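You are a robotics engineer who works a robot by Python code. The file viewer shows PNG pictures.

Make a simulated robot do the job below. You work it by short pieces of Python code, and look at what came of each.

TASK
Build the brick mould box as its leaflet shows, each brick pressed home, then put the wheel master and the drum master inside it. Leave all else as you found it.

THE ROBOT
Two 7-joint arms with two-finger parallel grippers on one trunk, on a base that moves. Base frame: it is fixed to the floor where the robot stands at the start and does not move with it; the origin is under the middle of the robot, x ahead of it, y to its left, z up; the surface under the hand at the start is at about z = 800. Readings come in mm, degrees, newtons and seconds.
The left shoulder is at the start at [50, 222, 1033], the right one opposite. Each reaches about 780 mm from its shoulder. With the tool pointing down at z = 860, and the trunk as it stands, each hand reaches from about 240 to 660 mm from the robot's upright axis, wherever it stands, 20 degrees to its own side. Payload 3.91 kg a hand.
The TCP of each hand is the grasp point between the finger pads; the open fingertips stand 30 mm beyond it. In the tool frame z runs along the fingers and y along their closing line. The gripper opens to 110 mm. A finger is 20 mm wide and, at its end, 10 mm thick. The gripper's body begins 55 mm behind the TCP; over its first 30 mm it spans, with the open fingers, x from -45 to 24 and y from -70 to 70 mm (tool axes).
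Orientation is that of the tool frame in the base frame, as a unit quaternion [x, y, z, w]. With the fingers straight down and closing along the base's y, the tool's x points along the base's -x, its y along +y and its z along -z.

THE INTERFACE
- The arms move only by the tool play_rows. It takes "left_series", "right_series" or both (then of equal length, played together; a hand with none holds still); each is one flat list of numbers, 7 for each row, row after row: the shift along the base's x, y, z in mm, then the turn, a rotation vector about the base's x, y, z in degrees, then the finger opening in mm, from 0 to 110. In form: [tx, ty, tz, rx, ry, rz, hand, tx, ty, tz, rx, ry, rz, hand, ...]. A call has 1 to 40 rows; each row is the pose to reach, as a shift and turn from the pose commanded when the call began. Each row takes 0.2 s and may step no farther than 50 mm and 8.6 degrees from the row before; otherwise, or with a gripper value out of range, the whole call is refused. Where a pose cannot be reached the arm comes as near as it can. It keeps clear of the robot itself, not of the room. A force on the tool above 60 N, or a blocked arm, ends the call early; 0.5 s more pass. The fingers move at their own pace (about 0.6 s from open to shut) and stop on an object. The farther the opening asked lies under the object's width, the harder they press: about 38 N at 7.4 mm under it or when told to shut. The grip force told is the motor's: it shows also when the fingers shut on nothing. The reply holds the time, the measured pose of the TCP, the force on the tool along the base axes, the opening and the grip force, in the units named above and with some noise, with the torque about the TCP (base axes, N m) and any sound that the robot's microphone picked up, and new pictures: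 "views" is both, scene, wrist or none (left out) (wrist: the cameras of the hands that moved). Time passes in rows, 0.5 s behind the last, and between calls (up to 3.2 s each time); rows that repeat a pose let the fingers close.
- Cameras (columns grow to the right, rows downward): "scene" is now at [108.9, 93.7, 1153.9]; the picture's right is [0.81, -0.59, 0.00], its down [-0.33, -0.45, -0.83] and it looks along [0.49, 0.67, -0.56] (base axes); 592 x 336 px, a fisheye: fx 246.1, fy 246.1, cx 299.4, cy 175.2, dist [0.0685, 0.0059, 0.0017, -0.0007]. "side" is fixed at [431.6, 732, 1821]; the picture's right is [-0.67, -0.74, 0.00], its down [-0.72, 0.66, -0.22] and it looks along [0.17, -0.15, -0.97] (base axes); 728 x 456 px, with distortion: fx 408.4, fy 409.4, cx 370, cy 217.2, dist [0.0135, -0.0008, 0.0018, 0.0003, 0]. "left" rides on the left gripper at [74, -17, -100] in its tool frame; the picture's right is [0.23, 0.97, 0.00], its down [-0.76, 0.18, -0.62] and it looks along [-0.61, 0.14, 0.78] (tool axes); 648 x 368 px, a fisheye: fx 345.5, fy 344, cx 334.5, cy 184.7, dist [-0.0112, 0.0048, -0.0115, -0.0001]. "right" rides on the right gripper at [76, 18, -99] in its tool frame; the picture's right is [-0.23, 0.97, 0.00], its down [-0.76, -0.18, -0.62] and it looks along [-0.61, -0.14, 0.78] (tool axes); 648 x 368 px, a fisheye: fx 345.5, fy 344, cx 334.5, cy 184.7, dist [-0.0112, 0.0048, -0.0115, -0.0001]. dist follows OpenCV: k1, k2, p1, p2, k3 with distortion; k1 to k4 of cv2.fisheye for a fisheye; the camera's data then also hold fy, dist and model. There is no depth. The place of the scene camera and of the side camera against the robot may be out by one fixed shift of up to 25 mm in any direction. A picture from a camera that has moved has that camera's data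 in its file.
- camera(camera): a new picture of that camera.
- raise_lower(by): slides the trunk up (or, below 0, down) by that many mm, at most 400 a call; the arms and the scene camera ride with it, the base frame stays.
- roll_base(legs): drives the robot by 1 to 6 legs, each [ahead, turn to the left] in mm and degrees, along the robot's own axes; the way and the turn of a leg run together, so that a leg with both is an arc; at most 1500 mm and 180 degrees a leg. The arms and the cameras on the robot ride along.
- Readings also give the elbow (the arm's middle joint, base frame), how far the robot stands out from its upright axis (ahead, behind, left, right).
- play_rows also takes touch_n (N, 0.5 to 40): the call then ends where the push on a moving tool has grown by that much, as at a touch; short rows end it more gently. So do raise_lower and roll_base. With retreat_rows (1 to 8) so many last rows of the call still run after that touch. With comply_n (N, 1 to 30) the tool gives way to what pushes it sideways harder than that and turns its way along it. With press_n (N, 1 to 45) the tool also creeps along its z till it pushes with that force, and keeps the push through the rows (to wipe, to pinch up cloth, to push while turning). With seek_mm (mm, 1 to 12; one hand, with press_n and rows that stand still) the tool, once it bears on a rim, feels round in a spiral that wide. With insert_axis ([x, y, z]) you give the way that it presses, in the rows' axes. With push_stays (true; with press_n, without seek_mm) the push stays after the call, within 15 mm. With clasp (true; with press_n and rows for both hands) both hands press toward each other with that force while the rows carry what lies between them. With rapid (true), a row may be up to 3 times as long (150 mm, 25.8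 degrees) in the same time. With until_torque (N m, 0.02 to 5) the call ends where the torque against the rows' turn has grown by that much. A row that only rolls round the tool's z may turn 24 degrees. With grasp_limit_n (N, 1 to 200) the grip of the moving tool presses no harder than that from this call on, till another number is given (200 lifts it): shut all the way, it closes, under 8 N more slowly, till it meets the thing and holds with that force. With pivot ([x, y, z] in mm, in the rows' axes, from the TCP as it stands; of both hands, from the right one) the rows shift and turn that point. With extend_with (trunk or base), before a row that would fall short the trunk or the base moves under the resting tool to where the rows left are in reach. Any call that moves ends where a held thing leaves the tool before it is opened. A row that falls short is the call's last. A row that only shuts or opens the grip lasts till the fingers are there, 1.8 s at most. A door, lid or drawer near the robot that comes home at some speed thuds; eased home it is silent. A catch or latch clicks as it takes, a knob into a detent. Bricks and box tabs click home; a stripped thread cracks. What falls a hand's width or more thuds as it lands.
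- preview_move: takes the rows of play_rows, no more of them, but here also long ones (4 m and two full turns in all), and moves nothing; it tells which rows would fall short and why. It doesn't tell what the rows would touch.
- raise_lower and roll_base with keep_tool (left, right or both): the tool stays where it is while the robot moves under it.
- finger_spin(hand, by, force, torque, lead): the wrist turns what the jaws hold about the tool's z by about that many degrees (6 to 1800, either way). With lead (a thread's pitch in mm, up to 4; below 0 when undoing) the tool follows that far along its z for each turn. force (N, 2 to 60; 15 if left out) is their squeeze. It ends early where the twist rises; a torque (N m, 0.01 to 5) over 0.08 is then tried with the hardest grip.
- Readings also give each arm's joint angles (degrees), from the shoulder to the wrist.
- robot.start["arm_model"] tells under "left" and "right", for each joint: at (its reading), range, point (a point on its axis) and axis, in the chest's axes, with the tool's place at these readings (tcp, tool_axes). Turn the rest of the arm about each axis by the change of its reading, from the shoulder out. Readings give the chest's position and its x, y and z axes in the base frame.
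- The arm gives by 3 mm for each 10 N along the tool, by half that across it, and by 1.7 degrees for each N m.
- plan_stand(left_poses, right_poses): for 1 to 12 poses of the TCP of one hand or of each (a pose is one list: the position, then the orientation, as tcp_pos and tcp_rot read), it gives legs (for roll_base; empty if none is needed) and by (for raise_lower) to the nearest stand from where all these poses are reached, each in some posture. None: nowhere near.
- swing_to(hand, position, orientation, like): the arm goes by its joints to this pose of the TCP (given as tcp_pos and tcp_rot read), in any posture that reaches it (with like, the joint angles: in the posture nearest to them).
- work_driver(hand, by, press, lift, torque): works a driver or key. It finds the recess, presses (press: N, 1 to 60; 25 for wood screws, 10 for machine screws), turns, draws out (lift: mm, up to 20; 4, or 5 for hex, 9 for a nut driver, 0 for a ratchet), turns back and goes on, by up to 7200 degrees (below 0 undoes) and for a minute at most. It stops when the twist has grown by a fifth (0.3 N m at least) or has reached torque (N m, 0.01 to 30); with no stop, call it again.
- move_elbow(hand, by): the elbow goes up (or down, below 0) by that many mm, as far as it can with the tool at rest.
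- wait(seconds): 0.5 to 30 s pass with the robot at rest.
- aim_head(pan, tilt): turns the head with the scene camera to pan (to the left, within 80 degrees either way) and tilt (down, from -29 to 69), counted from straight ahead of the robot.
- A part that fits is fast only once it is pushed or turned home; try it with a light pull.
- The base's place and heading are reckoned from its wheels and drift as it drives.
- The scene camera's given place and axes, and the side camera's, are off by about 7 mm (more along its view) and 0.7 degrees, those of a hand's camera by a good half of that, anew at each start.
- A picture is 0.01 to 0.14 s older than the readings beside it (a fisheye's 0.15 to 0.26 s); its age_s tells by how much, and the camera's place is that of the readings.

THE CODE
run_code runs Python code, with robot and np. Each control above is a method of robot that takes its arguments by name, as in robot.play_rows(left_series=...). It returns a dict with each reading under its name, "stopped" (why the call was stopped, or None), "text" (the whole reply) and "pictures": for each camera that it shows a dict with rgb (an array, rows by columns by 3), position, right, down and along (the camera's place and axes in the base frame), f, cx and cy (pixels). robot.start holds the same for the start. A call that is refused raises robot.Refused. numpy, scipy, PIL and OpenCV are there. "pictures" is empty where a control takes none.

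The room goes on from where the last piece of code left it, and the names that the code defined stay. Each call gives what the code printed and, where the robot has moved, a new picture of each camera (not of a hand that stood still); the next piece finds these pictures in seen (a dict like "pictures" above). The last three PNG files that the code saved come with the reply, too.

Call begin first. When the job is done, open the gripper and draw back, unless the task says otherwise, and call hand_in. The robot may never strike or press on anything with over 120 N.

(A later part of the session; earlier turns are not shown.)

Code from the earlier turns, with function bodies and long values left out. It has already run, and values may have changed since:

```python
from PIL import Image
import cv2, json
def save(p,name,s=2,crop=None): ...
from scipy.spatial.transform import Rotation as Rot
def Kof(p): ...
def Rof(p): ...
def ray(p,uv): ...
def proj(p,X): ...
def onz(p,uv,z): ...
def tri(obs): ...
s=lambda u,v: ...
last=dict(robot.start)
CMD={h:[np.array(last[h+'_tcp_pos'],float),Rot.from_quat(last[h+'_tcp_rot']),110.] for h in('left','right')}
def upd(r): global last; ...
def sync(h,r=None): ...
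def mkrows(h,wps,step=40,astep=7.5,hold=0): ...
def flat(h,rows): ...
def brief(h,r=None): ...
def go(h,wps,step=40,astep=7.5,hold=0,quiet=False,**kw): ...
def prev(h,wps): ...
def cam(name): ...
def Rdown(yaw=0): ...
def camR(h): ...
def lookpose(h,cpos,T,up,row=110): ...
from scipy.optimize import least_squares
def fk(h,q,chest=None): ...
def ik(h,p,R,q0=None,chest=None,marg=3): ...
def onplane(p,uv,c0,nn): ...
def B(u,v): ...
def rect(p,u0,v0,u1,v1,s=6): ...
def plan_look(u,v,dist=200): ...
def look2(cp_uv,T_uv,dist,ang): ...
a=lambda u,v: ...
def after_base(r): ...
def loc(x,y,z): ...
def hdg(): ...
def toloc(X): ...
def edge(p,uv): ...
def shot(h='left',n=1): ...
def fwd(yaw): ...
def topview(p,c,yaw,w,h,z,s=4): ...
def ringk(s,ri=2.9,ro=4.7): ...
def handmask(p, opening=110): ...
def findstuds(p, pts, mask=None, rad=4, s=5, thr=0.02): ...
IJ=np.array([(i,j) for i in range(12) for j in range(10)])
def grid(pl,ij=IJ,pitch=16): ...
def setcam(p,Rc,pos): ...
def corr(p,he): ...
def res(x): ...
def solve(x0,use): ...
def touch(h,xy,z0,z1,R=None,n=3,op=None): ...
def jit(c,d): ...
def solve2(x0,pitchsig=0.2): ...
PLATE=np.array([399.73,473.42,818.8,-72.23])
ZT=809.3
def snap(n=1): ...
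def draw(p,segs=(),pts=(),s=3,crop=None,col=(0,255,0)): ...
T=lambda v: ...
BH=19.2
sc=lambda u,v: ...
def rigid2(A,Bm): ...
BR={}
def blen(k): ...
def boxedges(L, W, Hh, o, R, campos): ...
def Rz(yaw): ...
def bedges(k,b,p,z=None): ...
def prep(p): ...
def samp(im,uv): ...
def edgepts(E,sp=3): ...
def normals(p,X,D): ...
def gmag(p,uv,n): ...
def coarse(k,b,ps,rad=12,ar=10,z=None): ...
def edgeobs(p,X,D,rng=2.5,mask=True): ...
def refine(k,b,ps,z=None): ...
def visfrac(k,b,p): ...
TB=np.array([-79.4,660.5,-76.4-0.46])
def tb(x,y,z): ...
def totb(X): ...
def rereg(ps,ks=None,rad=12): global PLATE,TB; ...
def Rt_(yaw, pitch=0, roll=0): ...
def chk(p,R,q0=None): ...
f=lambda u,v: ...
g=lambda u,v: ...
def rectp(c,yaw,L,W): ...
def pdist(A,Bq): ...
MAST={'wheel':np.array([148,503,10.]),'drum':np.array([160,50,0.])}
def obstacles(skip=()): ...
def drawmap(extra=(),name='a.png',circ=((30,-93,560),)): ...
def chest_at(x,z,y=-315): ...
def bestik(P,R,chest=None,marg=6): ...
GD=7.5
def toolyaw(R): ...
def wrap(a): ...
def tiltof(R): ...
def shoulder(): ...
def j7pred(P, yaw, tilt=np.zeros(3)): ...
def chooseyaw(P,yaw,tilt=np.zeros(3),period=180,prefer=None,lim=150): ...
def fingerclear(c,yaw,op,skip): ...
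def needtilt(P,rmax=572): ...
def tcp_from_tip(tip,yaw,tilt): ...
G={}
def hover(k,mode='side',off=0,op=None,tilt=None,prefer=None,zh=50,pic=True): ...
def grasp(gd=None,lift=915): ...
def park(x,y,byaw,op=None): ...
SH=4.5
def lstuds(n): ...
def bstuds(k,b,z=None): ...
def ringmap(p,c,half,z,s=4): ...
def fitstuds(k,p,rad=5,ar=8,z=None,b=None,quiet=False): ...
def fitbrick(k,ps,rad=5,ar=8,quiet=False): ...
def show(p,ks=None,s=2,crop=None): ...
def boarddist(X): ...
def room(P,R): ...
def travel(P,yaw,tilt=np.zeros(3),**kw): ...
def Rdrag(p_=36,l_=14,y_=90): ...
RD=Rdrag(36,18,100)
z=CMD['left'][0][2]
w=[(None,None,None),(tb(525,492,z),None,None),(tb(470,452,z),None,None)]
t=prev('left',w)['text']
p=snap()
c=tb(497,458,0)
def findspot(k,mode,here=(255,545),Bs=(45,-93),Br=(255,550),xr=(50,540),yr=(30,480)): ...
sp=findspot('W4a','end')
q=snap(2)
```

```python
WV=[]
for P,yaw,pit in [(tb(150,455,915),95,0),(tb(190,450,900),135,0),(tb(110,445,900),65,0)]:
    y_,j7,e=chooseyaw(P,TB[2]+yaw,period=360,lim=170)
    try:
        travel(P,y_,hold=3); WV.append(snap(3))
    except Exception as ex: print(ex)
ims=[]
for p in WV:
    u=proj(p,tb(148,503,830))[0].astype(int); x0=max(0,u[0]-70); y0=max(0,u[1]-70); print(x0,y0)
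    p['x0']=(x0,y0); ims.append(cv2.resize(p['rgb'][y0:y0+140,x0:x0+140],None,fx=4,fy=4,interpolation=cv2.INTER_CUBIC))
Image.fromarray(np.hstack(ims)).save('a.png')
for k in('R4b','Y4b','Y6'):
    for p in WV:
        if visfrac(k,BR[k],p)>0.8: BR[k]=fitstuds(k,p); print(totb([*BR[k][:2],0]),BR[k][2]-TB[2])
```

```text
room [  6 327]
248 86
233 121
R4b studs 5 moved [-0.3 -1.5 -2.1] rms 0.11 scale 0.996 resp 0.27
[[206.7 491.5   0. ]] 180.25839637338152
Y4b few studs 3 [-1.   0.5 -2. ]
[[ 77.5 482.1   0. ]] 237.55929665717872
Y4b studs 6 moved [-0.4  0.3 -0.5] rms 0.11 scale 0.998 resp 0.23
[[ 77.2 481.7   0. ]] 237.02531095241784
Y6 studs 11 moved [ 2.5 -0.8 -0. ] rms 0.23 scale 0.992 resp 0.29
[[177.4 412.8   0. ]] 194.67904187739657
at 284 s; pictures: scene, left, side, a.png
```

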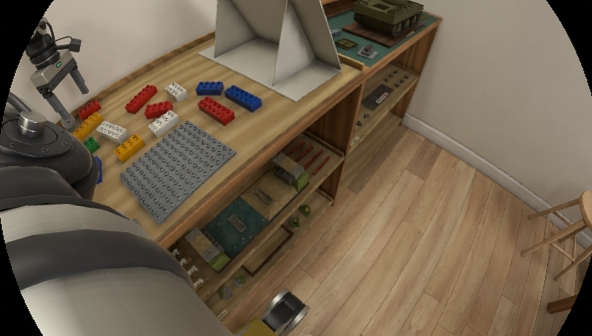

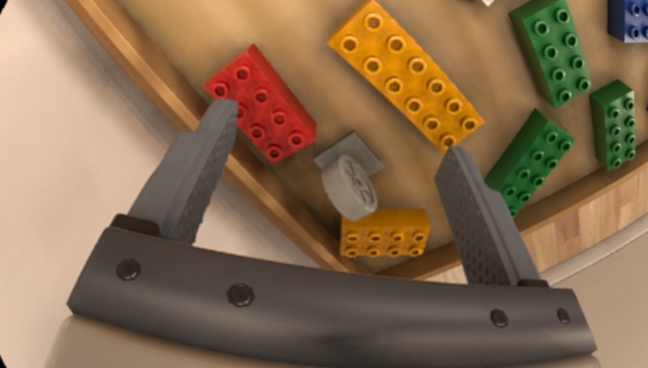

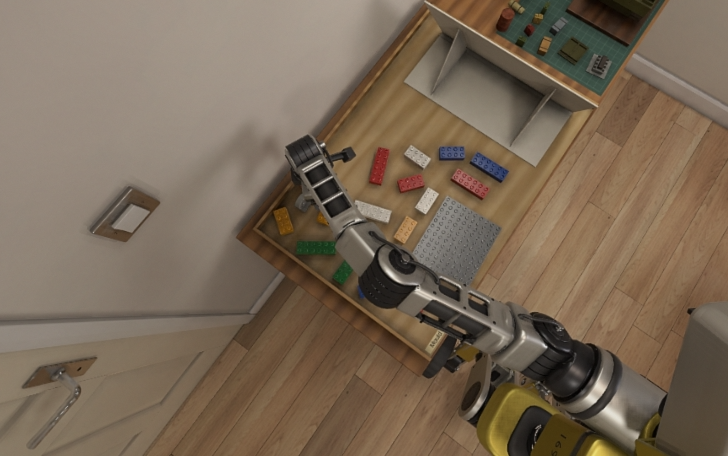

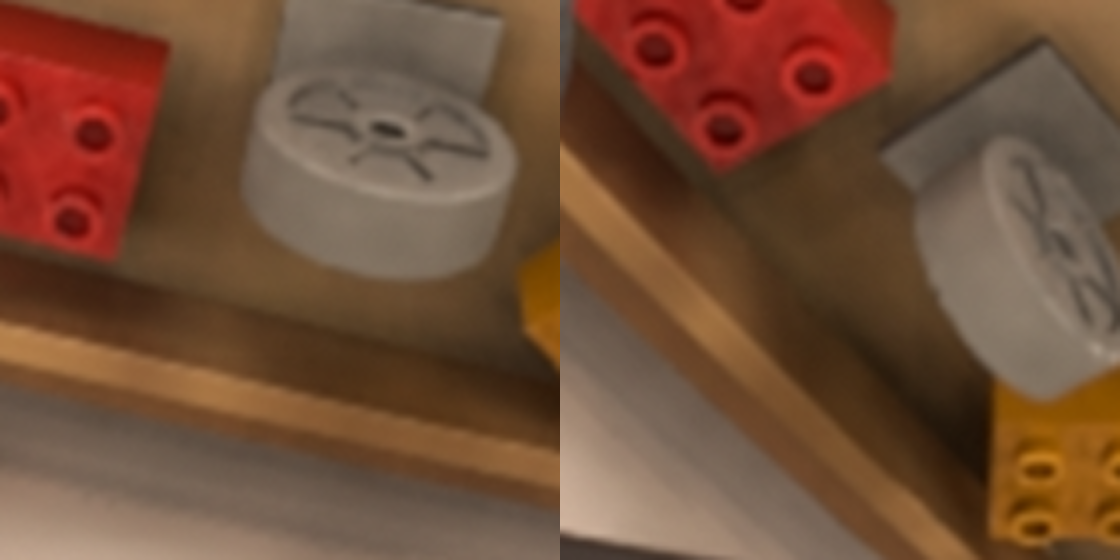

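```python
A,Bv=WV; fa=lambda u,v:(248+(u+.5)/4-.5,86+(v+.5)/4-.5); fb=lambda u,v:(233+(u-560+.5)/4-.5,121+(v+.5)/4-.5)
hub,e=tri([(A,fa(388,129)),(Bv,fb(1066,243))]); print('hub',totb(hub),e)
print('foot B',totb(onz(Bv,[fb(881,155),fb(1042,46),(383,164)],ZT+3)))
print('foot A',totb(onz(A,[fa(502,20),fa(288,-5),fa(483,105),fa(273,78)],ZT+3)))
def wheelsegs(c,yaw,Rw=17.5,th=14,zc=None,ft=3,fs=32):
    ex,ey=fwd(yaw),fwd(yaw+90); o=np.array([c[0],c[1],zc]); S_=[]
    for sg in(-1,1):
        Pp=[o+sg*th/2*ey+Rw*(np.cos(t)*ex+np.sin(t)*np.array([0,0,1])) for t in np.linspace(0,2*np.pi,25)]
        S_+=list(zip(Pp[:-1],Pp[1:]))
    Q=np.c_[rectp(c,yaw,fs,fs),np.full(4,zc-Rw)]; S_+=[(Q[i],Q[(i+1)%4]) for i in range(4)]
    return S_
wy=TB[2]+3; wc=hub+fwd(wy+90)*7
Image.fromarray(np.hstack([draw(p,wheelsegs(wc,wy,zc=hub[2]),(),5,(x0,y0,x0+130,y0+130)) for p,(x0,y0) in((A,(280,60)),(Bv,(280,110)))])).save('a.png')
```

```text
hub [[143.3 466.7 839.2]] [array([ 0.2, -0.7]), array([-0.5,  0.5])]
foot B [[155.8 491.7 812.3]
 [159.6 459.4 812.3]
 [128.3 454.9 812.3]]
foot A [[127.4 456.4 812.3]
 [160.2 462.7 812.3]
 [124.9 471.4 812.3]
 [158.3 477.1 812.3]]
at 284 s; pictures: a.png
```

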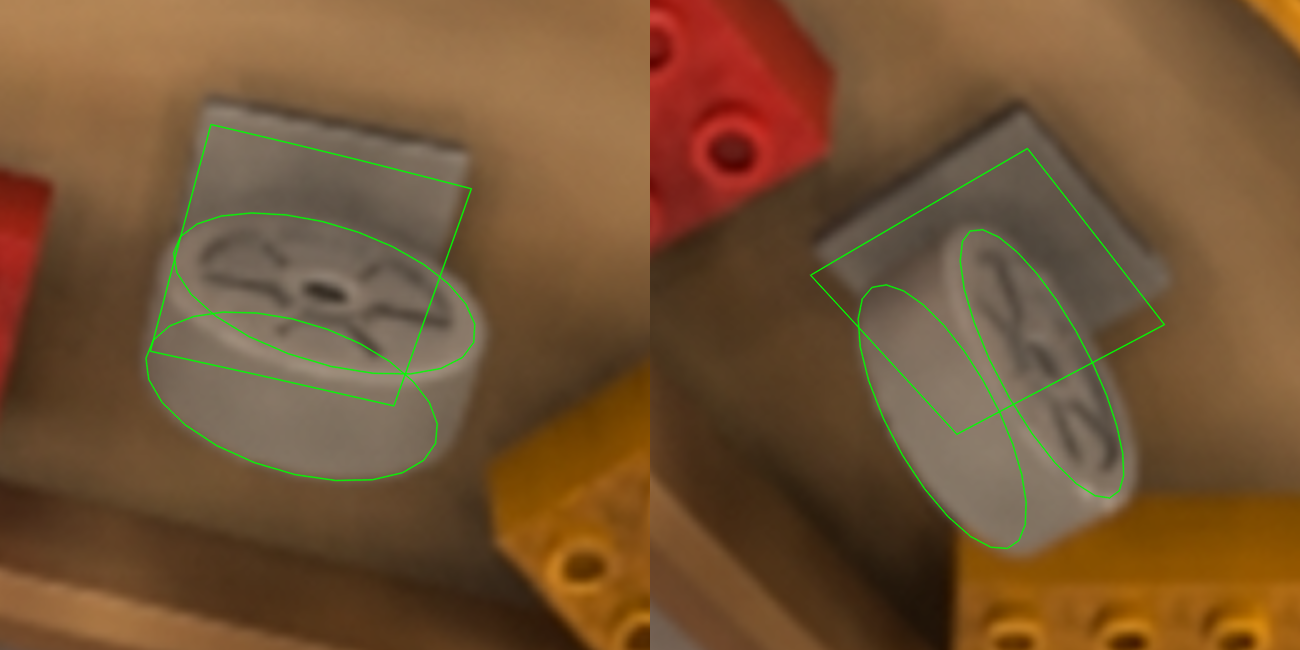

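```python
wy=TB[2]+9; wc=hub+fwd(wy+90)*7
MAST['wheel']=np.r_[totb(wc)[0,:2],9]
P=np.array([wc[0],wc[1],905.])
y_,j7,e=chooseyaw(P,wy+180,period=360,lim=165); print(y_-TB[2],j7,e,room(P,Rdown(y_)))
travel(P,y_,op=40,hold=3)
p=snap(2); WV.append(p)
Image.fromarray(np.hstack([draw(p_,wheelsegs(wc,wy,Rw=19,zc=hub[2]),(),4,(x0,y0,x0+130,y0+130)) for p_,(x0,y0) in((A,(280,60)),(Bv,(280,110)),(p,(280,50)))])).save('a.png')
```

```text
189.0 -69.54910521084086 0.0009187727454232019 (12, 372)
at 286 s; pictures: scene, left, side, a.png
```

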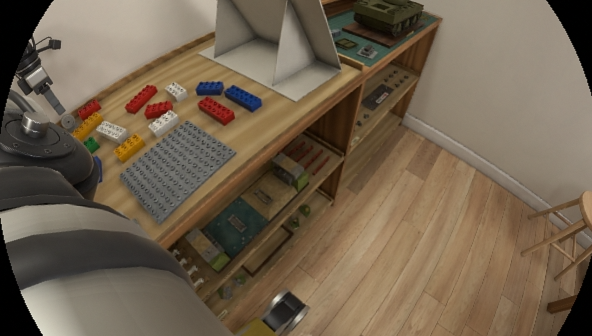

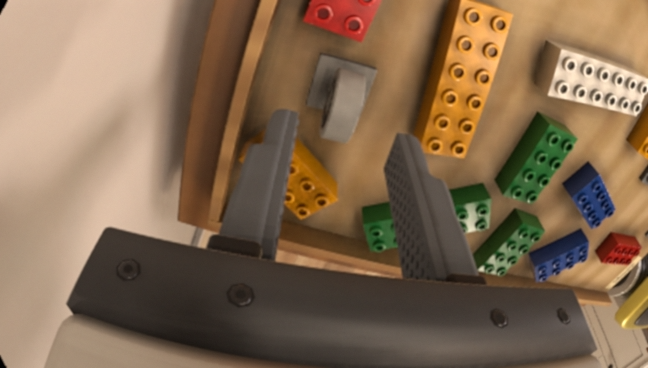

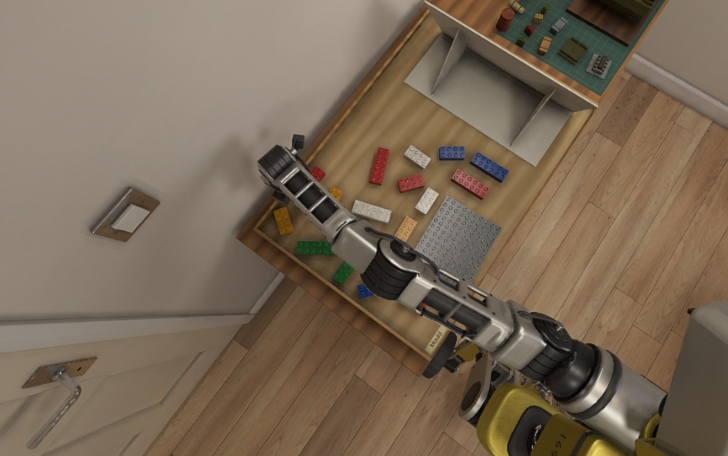

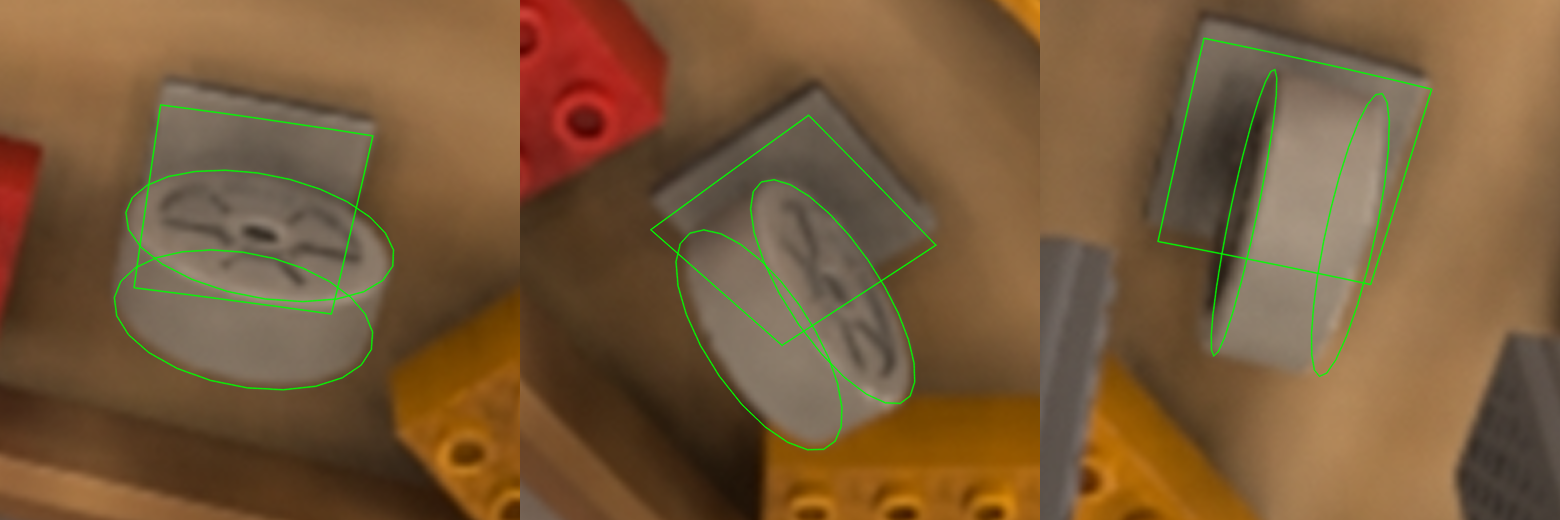

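```python
bias=p['pt']-CMD['left'][0]; wc=wc+fwd(wy+90)*1
P=np.array([wc[0],wc[1],868.])-bias
r=go('left',[(P+[0,0,25],None,32),(P,None,None,4)],touch_n=5); assert not r['stopped']
r=go('left',[(None,None,0)],hold=1,grasp_limit_n=20)
zw=CMD['left'][0][2]
r=go('left',[(P+[0,0,10],None,None,3),(P+[0,0,70],None,None,15)],hold=2)
p=snap(2); save(p,'a.png',3,(230,20,450,240))
```

```text
left t 288.5 pos [727.7, 706.6, 865.1] rot err [-0.2  0.1  0.1] F [0.3, -0.4, -0.7] T [0.01, 0.0, 0.0] open 32.1 0.2 stop None
left t 289.9 pos [727.2, 705.8, 865.4] rot err [-0.   0.2  0.1] F [0.0, 0.0, 1.1] T [0.01, 0.01, 0.04] open 13.2 17.6 stop None
left t 292.5 pos [726.8, 704.9, 935.5] rot err [0.1 0.1 0.1] F [-0.3, 0.4, -0.3] T [0.0, -0.03, -0.04] open 13.2 17.0 stop None
at 293 s; pictures: scene, left, side, a.png
```

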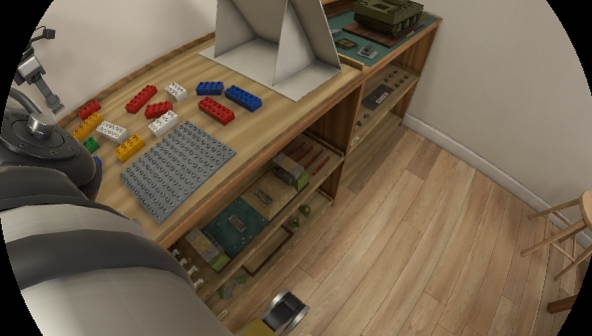

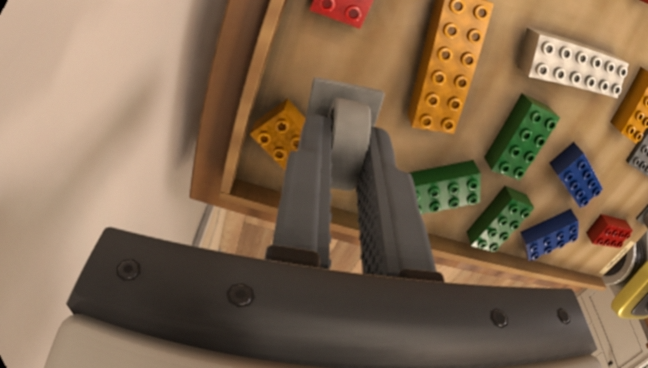

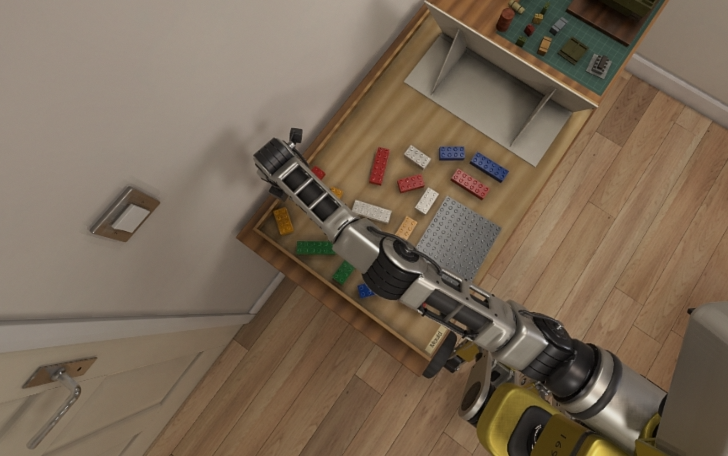

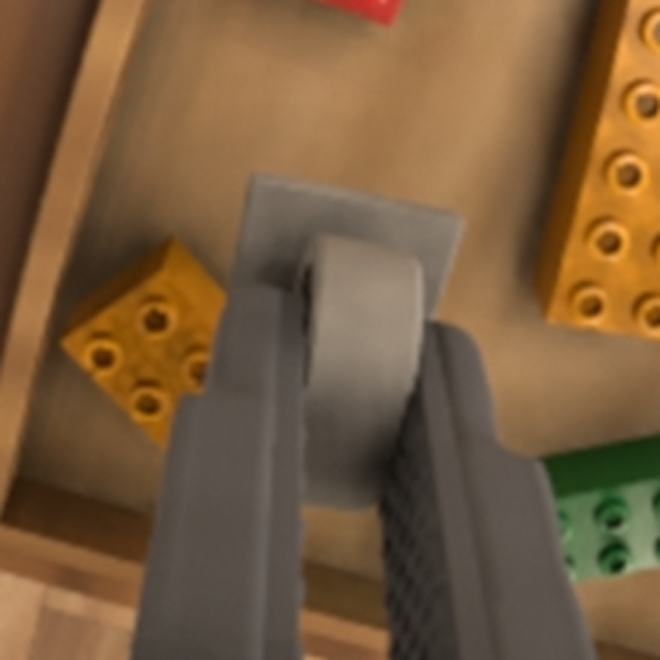

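```python
P=tb(438,52,935); y_,j7,e=chooseyaw(P,TB[2]+95,period=360); print(y_-TB[2],j7,e)
travel(tb(300,250,935),(toolyaw(CMD['left'][1])+y_)/2 if abs(toolyaw(CMD['left'][1])-y_)<180 else y_)
y_,j7,e=chooseyaw(P,TB[2]+95,period=360); travel(P,y_)
P[2]=zw
r=go('left',[(P+[0,0,20],None,None,20)],quiet=True)
r=go('left',[(P+[0,0,6],None,None,5),(P+[0,0,-5],None,None,1.2)],touch_n=3)
go('left',[(None,None,32)],hold=1,grasp_limit_n=200)
go('left',[(CMD['left'][0]+[0,0,30],None,None,8),(CMD['left'][0]+[0,0,60],None,70,15)],hold=2)
MAST['wheel']=np.array([438,52,95.]); p=snap(); save(p,'b.png',2,(150,0,550,250))
travel(tb(250,380,925),toolyaw(CMD['left'][1]))
hover('R4b',mode='end',prefer=TB[2]+90,op=78,tilt=fwd(TB[2])*np.radians(6))
```

```text
95.0 -74.2700288674989 0.0024502286403171175
left t 301.1 pos [381.3, 322.7, 867.6] rot err [0. 0. 0.] F [0.7, -0.4, 0.8] T [0.0, 0.0, -0.02] open 13.2 16.8 stop stopped in row 11 (left hand): the force on the tool changed by as much as was asked; the commanded pose now lies on the row's line, as far along as the tool got
left t 302.2 pos [382.7, 321.9, 866.1] rot err [0.1 0.  0. ] F [-0.2, -0.5, -0.3] T [0.02, -0.01, 0.01] open 32.2 0.0 stop None
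left t 303.9 pos [382.3, 323.4, 928.1] rot err [0. 0. 0.] F [-0.5, -0.1, 0.4] T [0.0, 0.01, 0.0] open 70.1 0.0 stop None
R4b yaw -90 j7 20 tilt 6.0 clear [(np.float64(28.7), 'rim'), (np.float64(28.3), 'rim')]
Traceback (most recent call last):
  File "code65", line 12, in <module>
    hover('R4b',mode='end',prefer=TB[2]+90,op=78,tilt=fwd(TB[2])*np.radians(6))
    ~~~~~^^^^^^^^^^^^^^^^^^^^^^^^^^^^^^^^^^^^^^^^^^^^^^^^^^^^^^^^^^^^^^^^^^^^^^
  File "code40", line 58, in hover
    travel(np.array([P[0],P[1],zc]),yaw,tilt,op=max(op,90))
    ~~~~~~^^^^^^^^^^^^^^^^^^^^^^^^^^^^^^^^^^^^^^^^^^^^^^^^^
  File "code48", line 19, in travel
    if min(m)<8: raise Exception('room %s'%m)
                 ^^^^^^^^^^^^^^^^^^^^^^^^^^^^
Exception: room [-21 273]
at 307 s; pictures: scene, left, side, b.png
```

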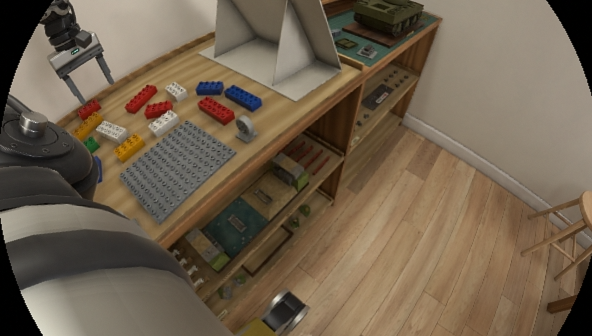

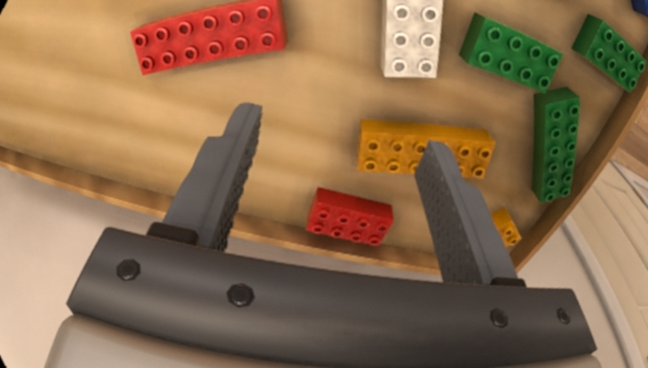

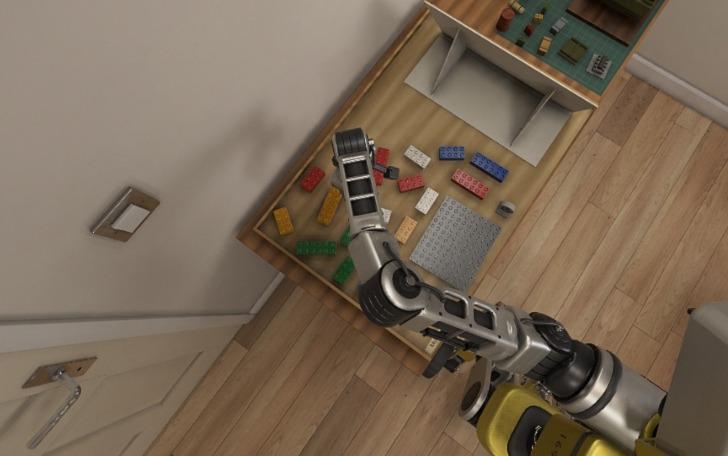

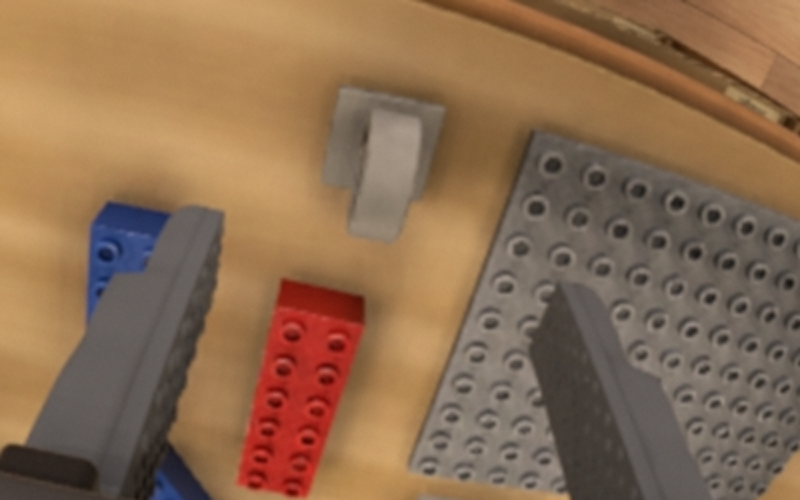

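```python
_cy=chooseyaw
def chooseyaw(P,yaw,tilt=np.zeros(3),period=180,prefer=None,lim=None):
    return _cy(P,yaw,tilt,period,prefer,lim or (166 if prefer is not None else 150))
print(findspot('R4b','end'))
hover('R4b',mode='end',prefer=TB[2]+90,op=78,tilt=fwd(TB[2])*np.radians(6))
grasp()
```

```text
[(np.float64(37.4), 538, 30, 45), (np.float64(36.3), 530, 30, 45), (np.float64(34.5), 538, 30, 30), (np.float64(34.3), 538, 30, 150), (np.float64(33.6), 522, 30, 45), (np.float64(32.7), 538, 30, 60)]
R4b yaw 90 j7 -160 tilt 6.0 clear [(np.float64(28.3), 'rim'), (np.float64(28.7), 'rim')]
R4b studs 8 moved [-0.7  0.3  0.2] rms 0.19 scale 0.991 resp 0.29
left t 312.7 pos [754.0, 645.8, 844.5] rot err [ 0.1  0.2 -0.3] F [-0.4, -0.9, -0.5] T [0.04, 0.05, 0.01] open 62.4 38.4 stop None
left t 314.4 pos [754.0, 645.7, 913.5] rot err [ 0.1  0.2 -0.3] F [0.6, 0.4, -0.6] T [0.01, -0.01, 0.0] open 62.4 38.1 stop None
at 314 s; pictures: scene, left, side, a.png
```

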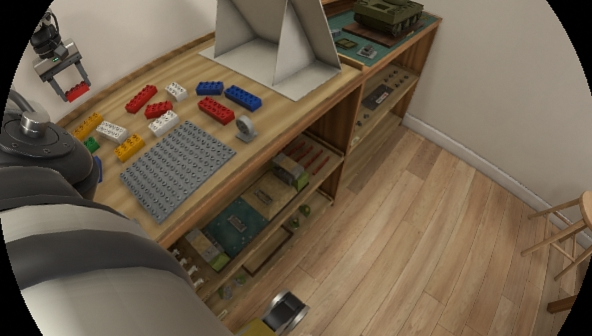

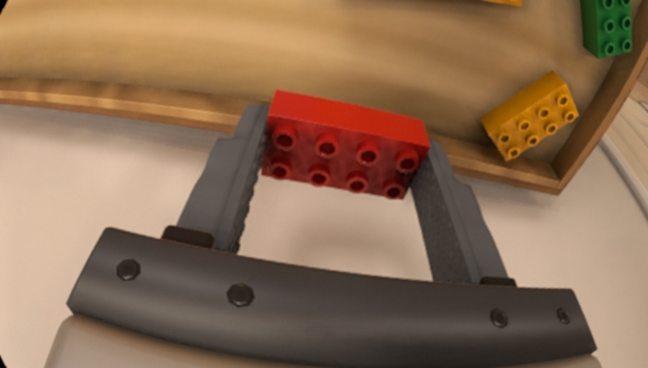

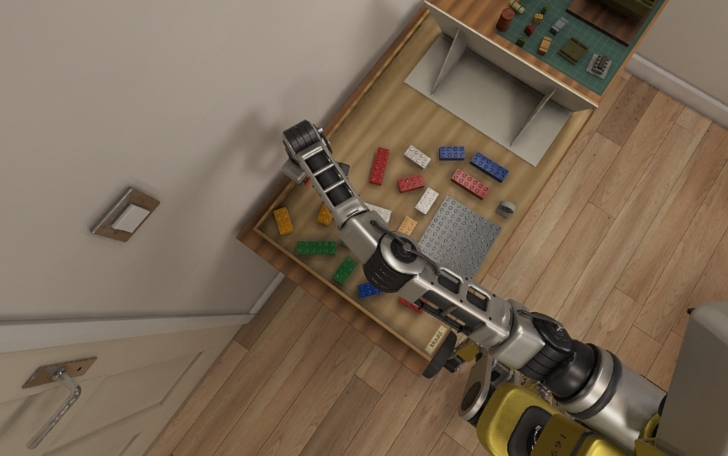

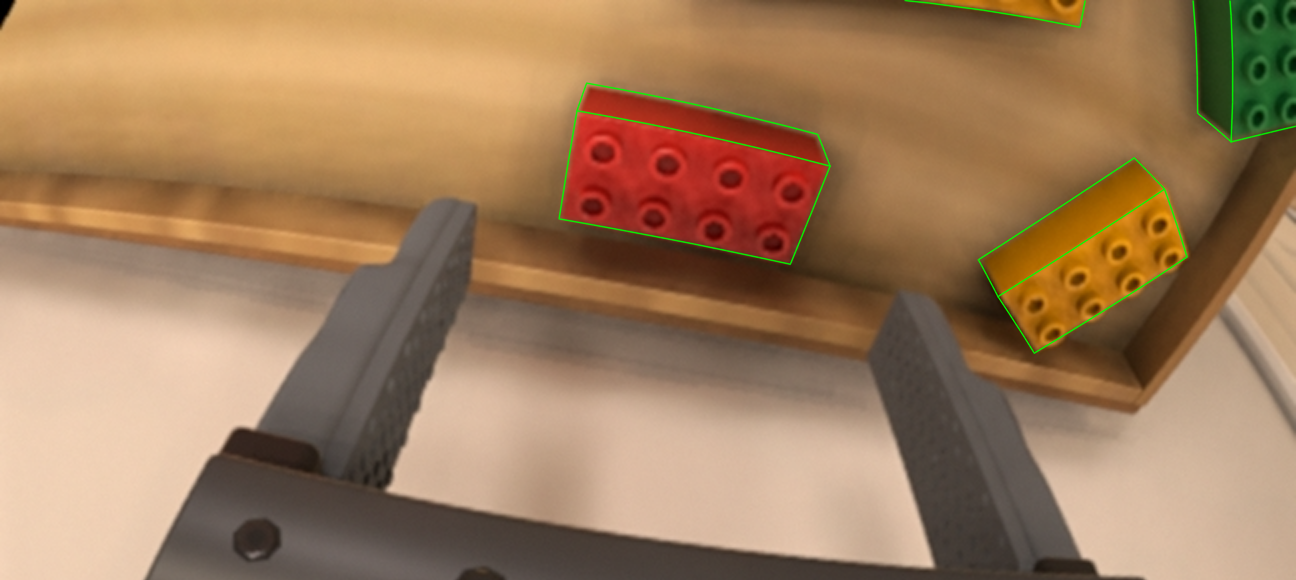

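```python
travel(tb(260,380,920),toolyaw(CMD['left'][1]),tilt=G['tilt'])
park(518,48,0,op=74)
travel(tb(420,200,1000),toolyaw(CMD['left'][1]))
after_base(robot.roll_base(legs=[[-128,0]]))
after_base(robot.raise_lower(by=50))
CMD['left'][2]=90
q=snap(2); rereg([q]); Image.fromarray(show(q)).save('a.png')
```

```text
park R4b yaw 90 j7 -69 body (np.float64(28.5), 'wheel') fingers [(np.float64(41.0), 'B6'), (np.float64(12.6), 'wheel')]
left t 322.8 pos [395.1, 241.3, 846.3] rot err [0. 0. 0.] F [-0.4, -0.5, 1.0] T [0.01, 0.01, 0.02] open 62.4 38.7 stop stopped in row 10 (left hand): the force on the tool changed by as much as was asked; the commanded pose now lies on the row's line, as far along as the tool got
R4b studs 8 moved [ 2.2 -1.7  0.3] rms 0.19 scale 0.991 resp 0.26
[-34.3, 128.9, 19.1, 107.6, -68.8, 65.2, -59.7] [[ 284.3  134.3 1217.6]]
None 328.7 [-79.0, 675.4, -76.0] [371.0, 293.0, 571.0, 609.0] [-82.4, 676.9, 1069.7] [494.7, 500.2, 998.9] [-612.3, 484.7, 1089.2]
d -329 l 677 heading off parallel 1.9
None 329.9 [-78.7, 672.1, -75.7] [371.0, 293.0, 571.0, 609.0] [-81.3, 676.0, 1118.0] [495.0, 501.1, 1047.9] [-612.7, 486.1, 1139.0]
d -329 l 674 heading off parallel 2.2
rereg 8 8 0.3 [0.8 1.8] [0.6 1.8 1.5 0.4 3.  0.4 1.5 1.7]
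robot in table frame [ -13.6 -319.6 1118. ] 0.7
at 330 s; pictures: scene, right, left, side, b.png, a.png
```

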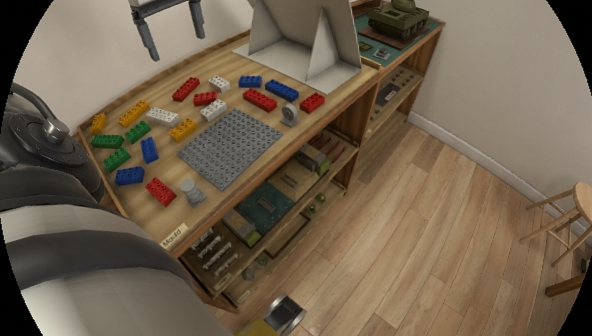

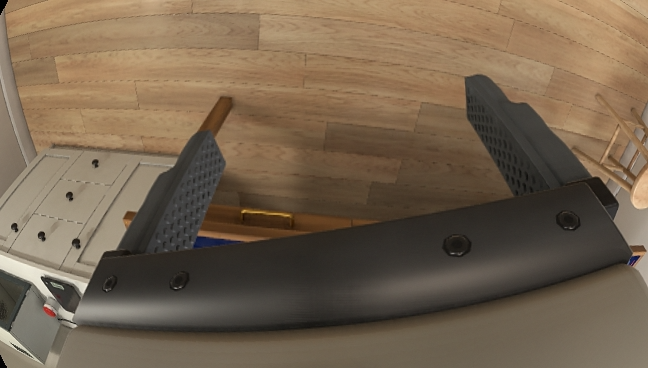

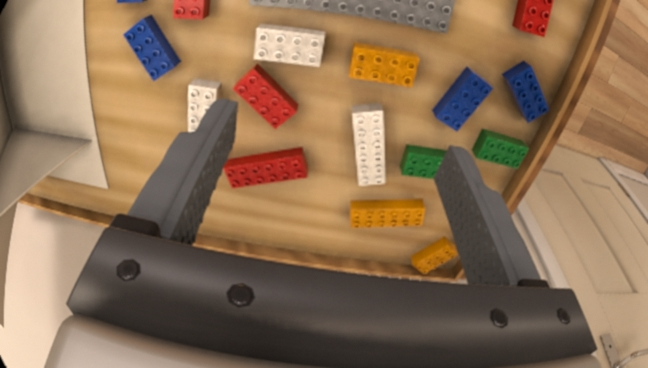

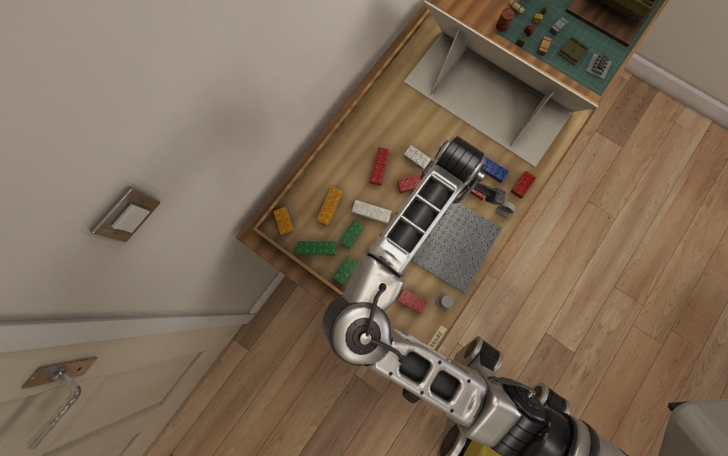

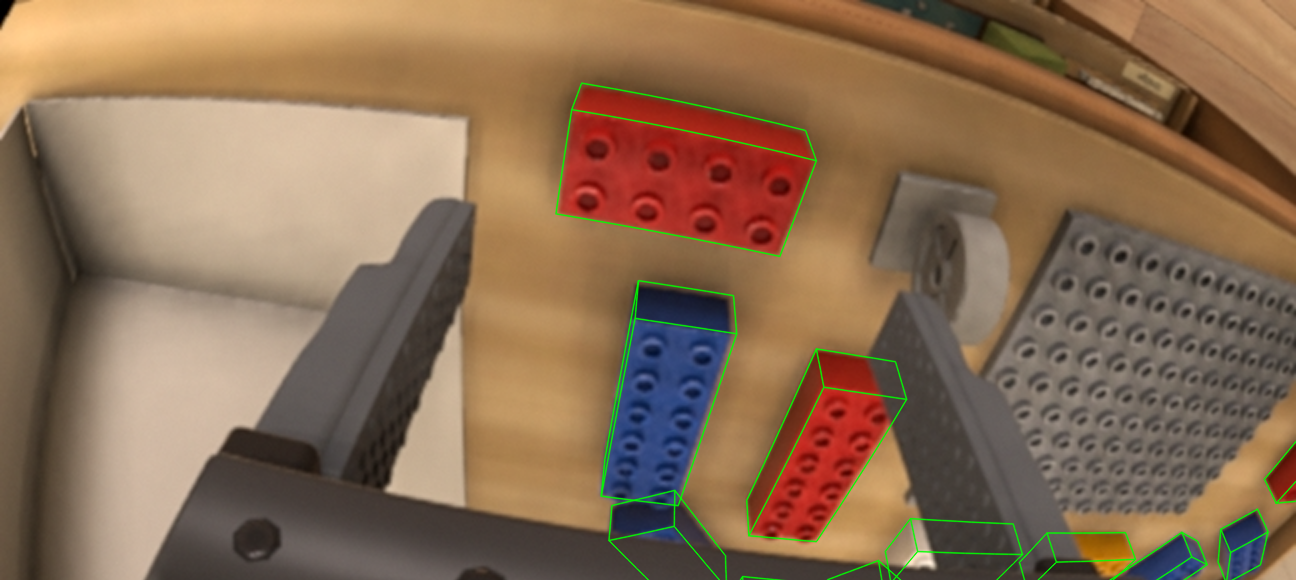

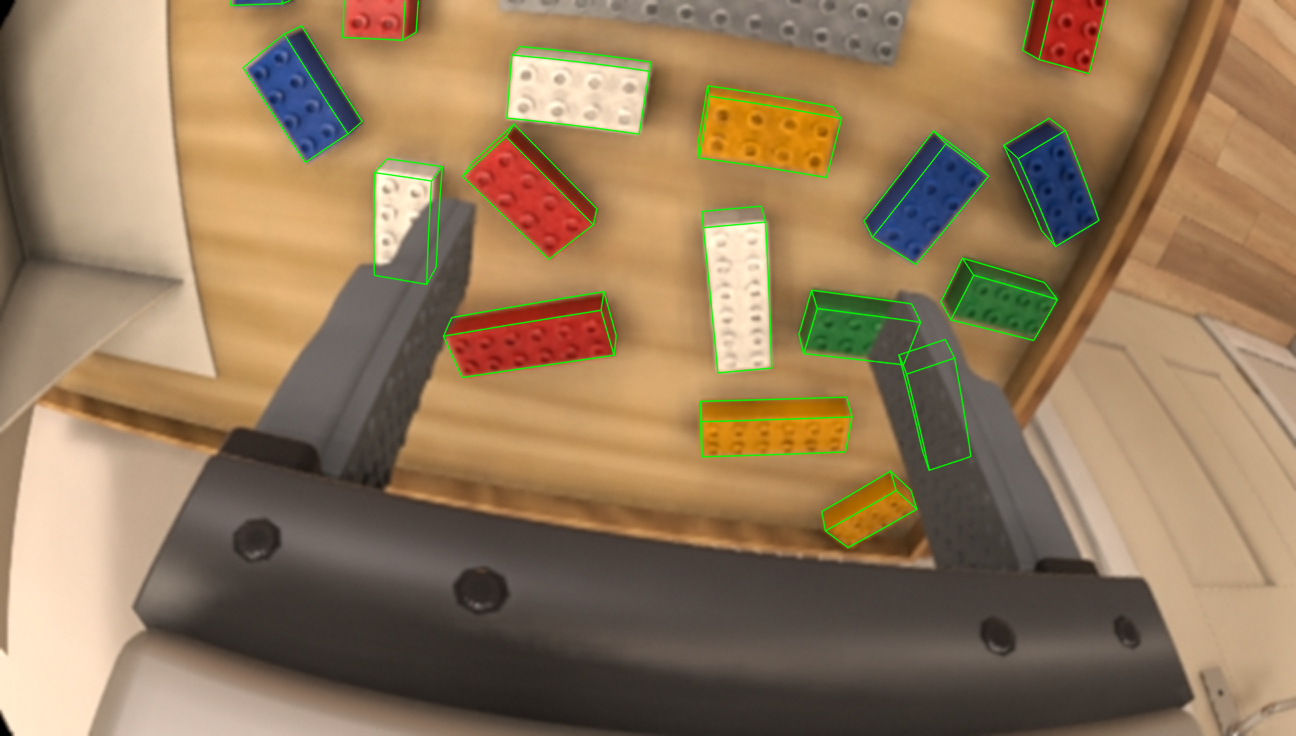

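```python
PLACED={}   # name -> (i centre, j centre, layer, along j?)
def ppose(slot,pl=None):
    pl=PLATE if pl is None else pl; i,j,L,v=slot
    c=grid(pl,[(i,j)])[0]; c[2]=pl[2]-SH+L*BH; return c,pl[3]+(90 if v else 0)
def heights():
    Hm=np.zeros((12,10),int)
    for k,(i,j,L,v) in PLACED.items():
        n=int(k[1]); a,b=(2,n) if v else (n,2)
        i0=int(round(i-(a-1)/2)); j0=int(round(j-(b-1)/2)); Hm[i0:i0+a,j0:j0+b]=np.maximum(Hm[i0:i0+a,j0:j0+b],L+1)
    return Hm
def hitbox(o,X,c,R,half):
    a=(o-c)@R; d=(X-o)@R; d[abs(d)<1e-9]=1e-9
    t1=(-half-a)/d; t2=(half-a)/d; tn_=np.minimum(t1,t2).max(1); tf=np.maximum(t1,t2).min(1)
    return (tn_<tf)&(tn_<0.995)&(tf>0)
def boxes(held=None):
    Bx=[]
    for k,s_ in PLACED.items():
        c,y=ppose(s_); Bx.append((c+[0,0,BH/2],Rz(y),np.array([blen(k)/2,16,BH/2])))
    if held is not None:
        k,o,R=held; Bx.append((o+R[:,2]*(BH+SH)/2,R,np.array([blen(k)/2+1,17,(BH+SH)/2])))
    return Bx
def fitplate(p,held=None,rad=3.5,quiet=False):
    prep(p); Hm=heights(); pl=PLATE.copy()
    for it in range(2):
        Gd=grid(pl); Gd[:,2]+=Hm.ravel()*BH; vis=np.ones(120,bool)
        for c,R,hf in boxes(held):
            for d in([5.5,0,0],[-5.5,0,0],[0,5.5,0],[0,-5.5,0]): vis&=~hitbox(p['position'],Gd+d,c,R,hf)
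        v=Gd-p['position']; vis&=(-v[:,2]/np.linalg.norm(v,axis=1))>0.62
        idx=[];uv=[]
        for L in range(4):
            I=np.where(vis&(Hm.ravel()==L))[0]
            if len(I):
                for t in findstuds(p,Gd[I],p['mask'],rad=rad if it==0 else 2,thr=0.03): idx.append(I[t[0]]); uv.append(t[1])
        idx=np.array(idx); uv=np.array(uv)
        def f(v):
            X=grid(v[:4],IJ[idx]); X[:,2]+=Hm.ravel()[idx]*BH
            c=np.array(v[:3]); X=Rot.from_rotvec(np.radians([v[4],v[5],0])).apply(X-c)+c
            return np.r_[(proj(p,X)-uv).ravel(),v[4:6]*2,(v[2]-PLATE[2])*0.2]
        s_=least_squares(f,np.r_[pl,0,0],loss='soft_l1',f_scale=0.4); pl=s_.x[:4]
    if not quiet: print(' plate n',len(idx),'d',np.round(pl-PLATE,2).tolist(),'tilt',s_.x[4:].round(2).tolist(),'rms',np.sqrt(np.mean(s_.fun**2)).round(2))
    p['puv']=uv
    return pl,s_.x[4:]
def heldpose(p,v):
    # v: x,y (tool), z of the underside (tool), yaw, pitch
    base=np.diag([-1.,1,-1])@Rz(v[3]+(0 if G['mode']=='side' else 90))
    R=p['Rt'].as_matrix()@Rot.from_euler('y',v[4],degrees=True).as_matrix()@base
    return p['pt']+p['Rt'].apply(v[:3]),R
def fitheld(p,quiet=False):
    prep(p); k=G['k']; v=G['hv'].copy(); v0=G['hv0']; Ls=np.c_[lstuds(int(k[1])),np.full(2*int(k[1]),BH+SH)]
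    m=np.ones((368,648),np.uint8); cv2.fillPoly(m,[np.array([(0,200),(100,215),(330,252),(600,270),(648,275),(648,368),(0,368)])],0)
    for it in range(2):
        o,R=heldpose(p,v); X=Ls@R.T+o; X[:,2]=X[:,2].mean()
        ob=findstuds(p,X,m,rad=3.5 if it==0 else 2,thr=0.03,s=8)
        I=[t[0] for t in ob]; uv=np.array([t[1] for t in ob])
        def f(v):
            o,R=heldpose(p,v); return np.r_[(proj(p,Ls[I]@R.T+o)-uv).ravel(),(v[2]-v0[2])*0.4,v[3]*.3,v[4]*1.5]
        s_=least_squares(f,v,loss='soft_l1',f_scale=0.5); v=s_.x
    if not quiet: print(' held n',len(I),np.round(v,2).tolist(),'rms',np.sqrt(np.mean(s_.fun**2)).round(2))
    G['hv']=v; p['huv']=uv; return v
def settle(P,tol=1.0,n=2):
    for i in range(n):
        e=P-np.array(last['left_tcp_pos'])
        if np.abs(e).max()<tol: break
        go('left',[(CMD['left'][0]+e*0.7,None,None)],hold=1,quiet=True)
def grasp(gd=None,lift=915):
    gd=GD if gd is None else gd
    k=G['k']; b=BR[k]; tilt=G['tilt']
    tip=np.array([b[0],b[1],ZT+gd])+fwd(b[2])*G['off']
    y=b[2]+(0 if G['mode']=='side' else 90); y=G['yaw']+(y-G['yaw']+90)%180-90
    R=Rot.from_rotvec(tilt)*Rdown(y); bias=G['pic']['pt']-CMD['left'][0]
    Pt=tcp_from_tip(tip,y,tilt); P=Pt-bias
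    go('left',[(P+[0,0,26],R,G['op'])],hold=2,quiet=True)
    r=go('left',[(P,None,None)],step=5,touch_n=7,quiet=True)
    if r['stopped']: brief('left'); raise Exception('touched on the way down')
    settle(Pt,1.5)
    r=go('left',[(None,None,0)],hold=1,quiet=True); brief('left')
    G['z0']=CMD['left'][0][2]; G['R']=R
    G['offv']=Rz(y).T@(np.array([b[0],b[1],0])-[*Pt[:2],0])
    G['hv0']=np.array([-G['offv'][0],0,r['left_tcp_pos'][2]-ZT,0,0]); G['hv']=G['hv0'].copy()
    W=32 if G['mode']=='side' else blen(k); assert abs(r['left_opening']-W+1.5)<2.5
    if lift:
        r=go('left',[(CMD['left'][0]+[0,0,12],None,None,4),([*CMD['left'][0][:2],max(lift,G['z0']+60)],None,None,20)],hold=1,quiet=True)
    return r
travel(tb(290,90,930),toolyaw(CMD['left'][1]),hold=3)
p=snap(2); PLATE,_=fitplate(p,rad=6); print(PLATE)
hover('R6b',tilt=np.zeros(3),prefer=TB[2]+203)
grasp()
p=snap(2); fitheld(p); print(G['hv0'])
```

```text
plate n 80 d [-0.68, 0.96, -0.37, -0.03] tilt [-0.02, 0.12] rms 0.13
[399.7 478.2 818.4 -72. ]
R6b yaw -157 j7 -15 tilt 0.0 clear [(np.float64(74.6), 'W4a'), (np.float64(24.9), 'R4a')]
R6b studs 12 moved [ 1.4  0.5 -0.4] rms 0.39 scale 0.988 resp 0.34
left t 341.7 pos [677.1, 493.7, 847.8] rot err [-0.1 -0.1  0.1] F [0.2, -1.2, -0.2] T [0.04, -0.03, 0.03] open 30.3 38.2 stop None
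 held n 12 [-1.51, -0.09, 39.55, 0.0, -0.14] rms 0.23
[-0.   0.  38.5  0.   0. ]
at 344 s; pictures: scene, left, side, a.png
```

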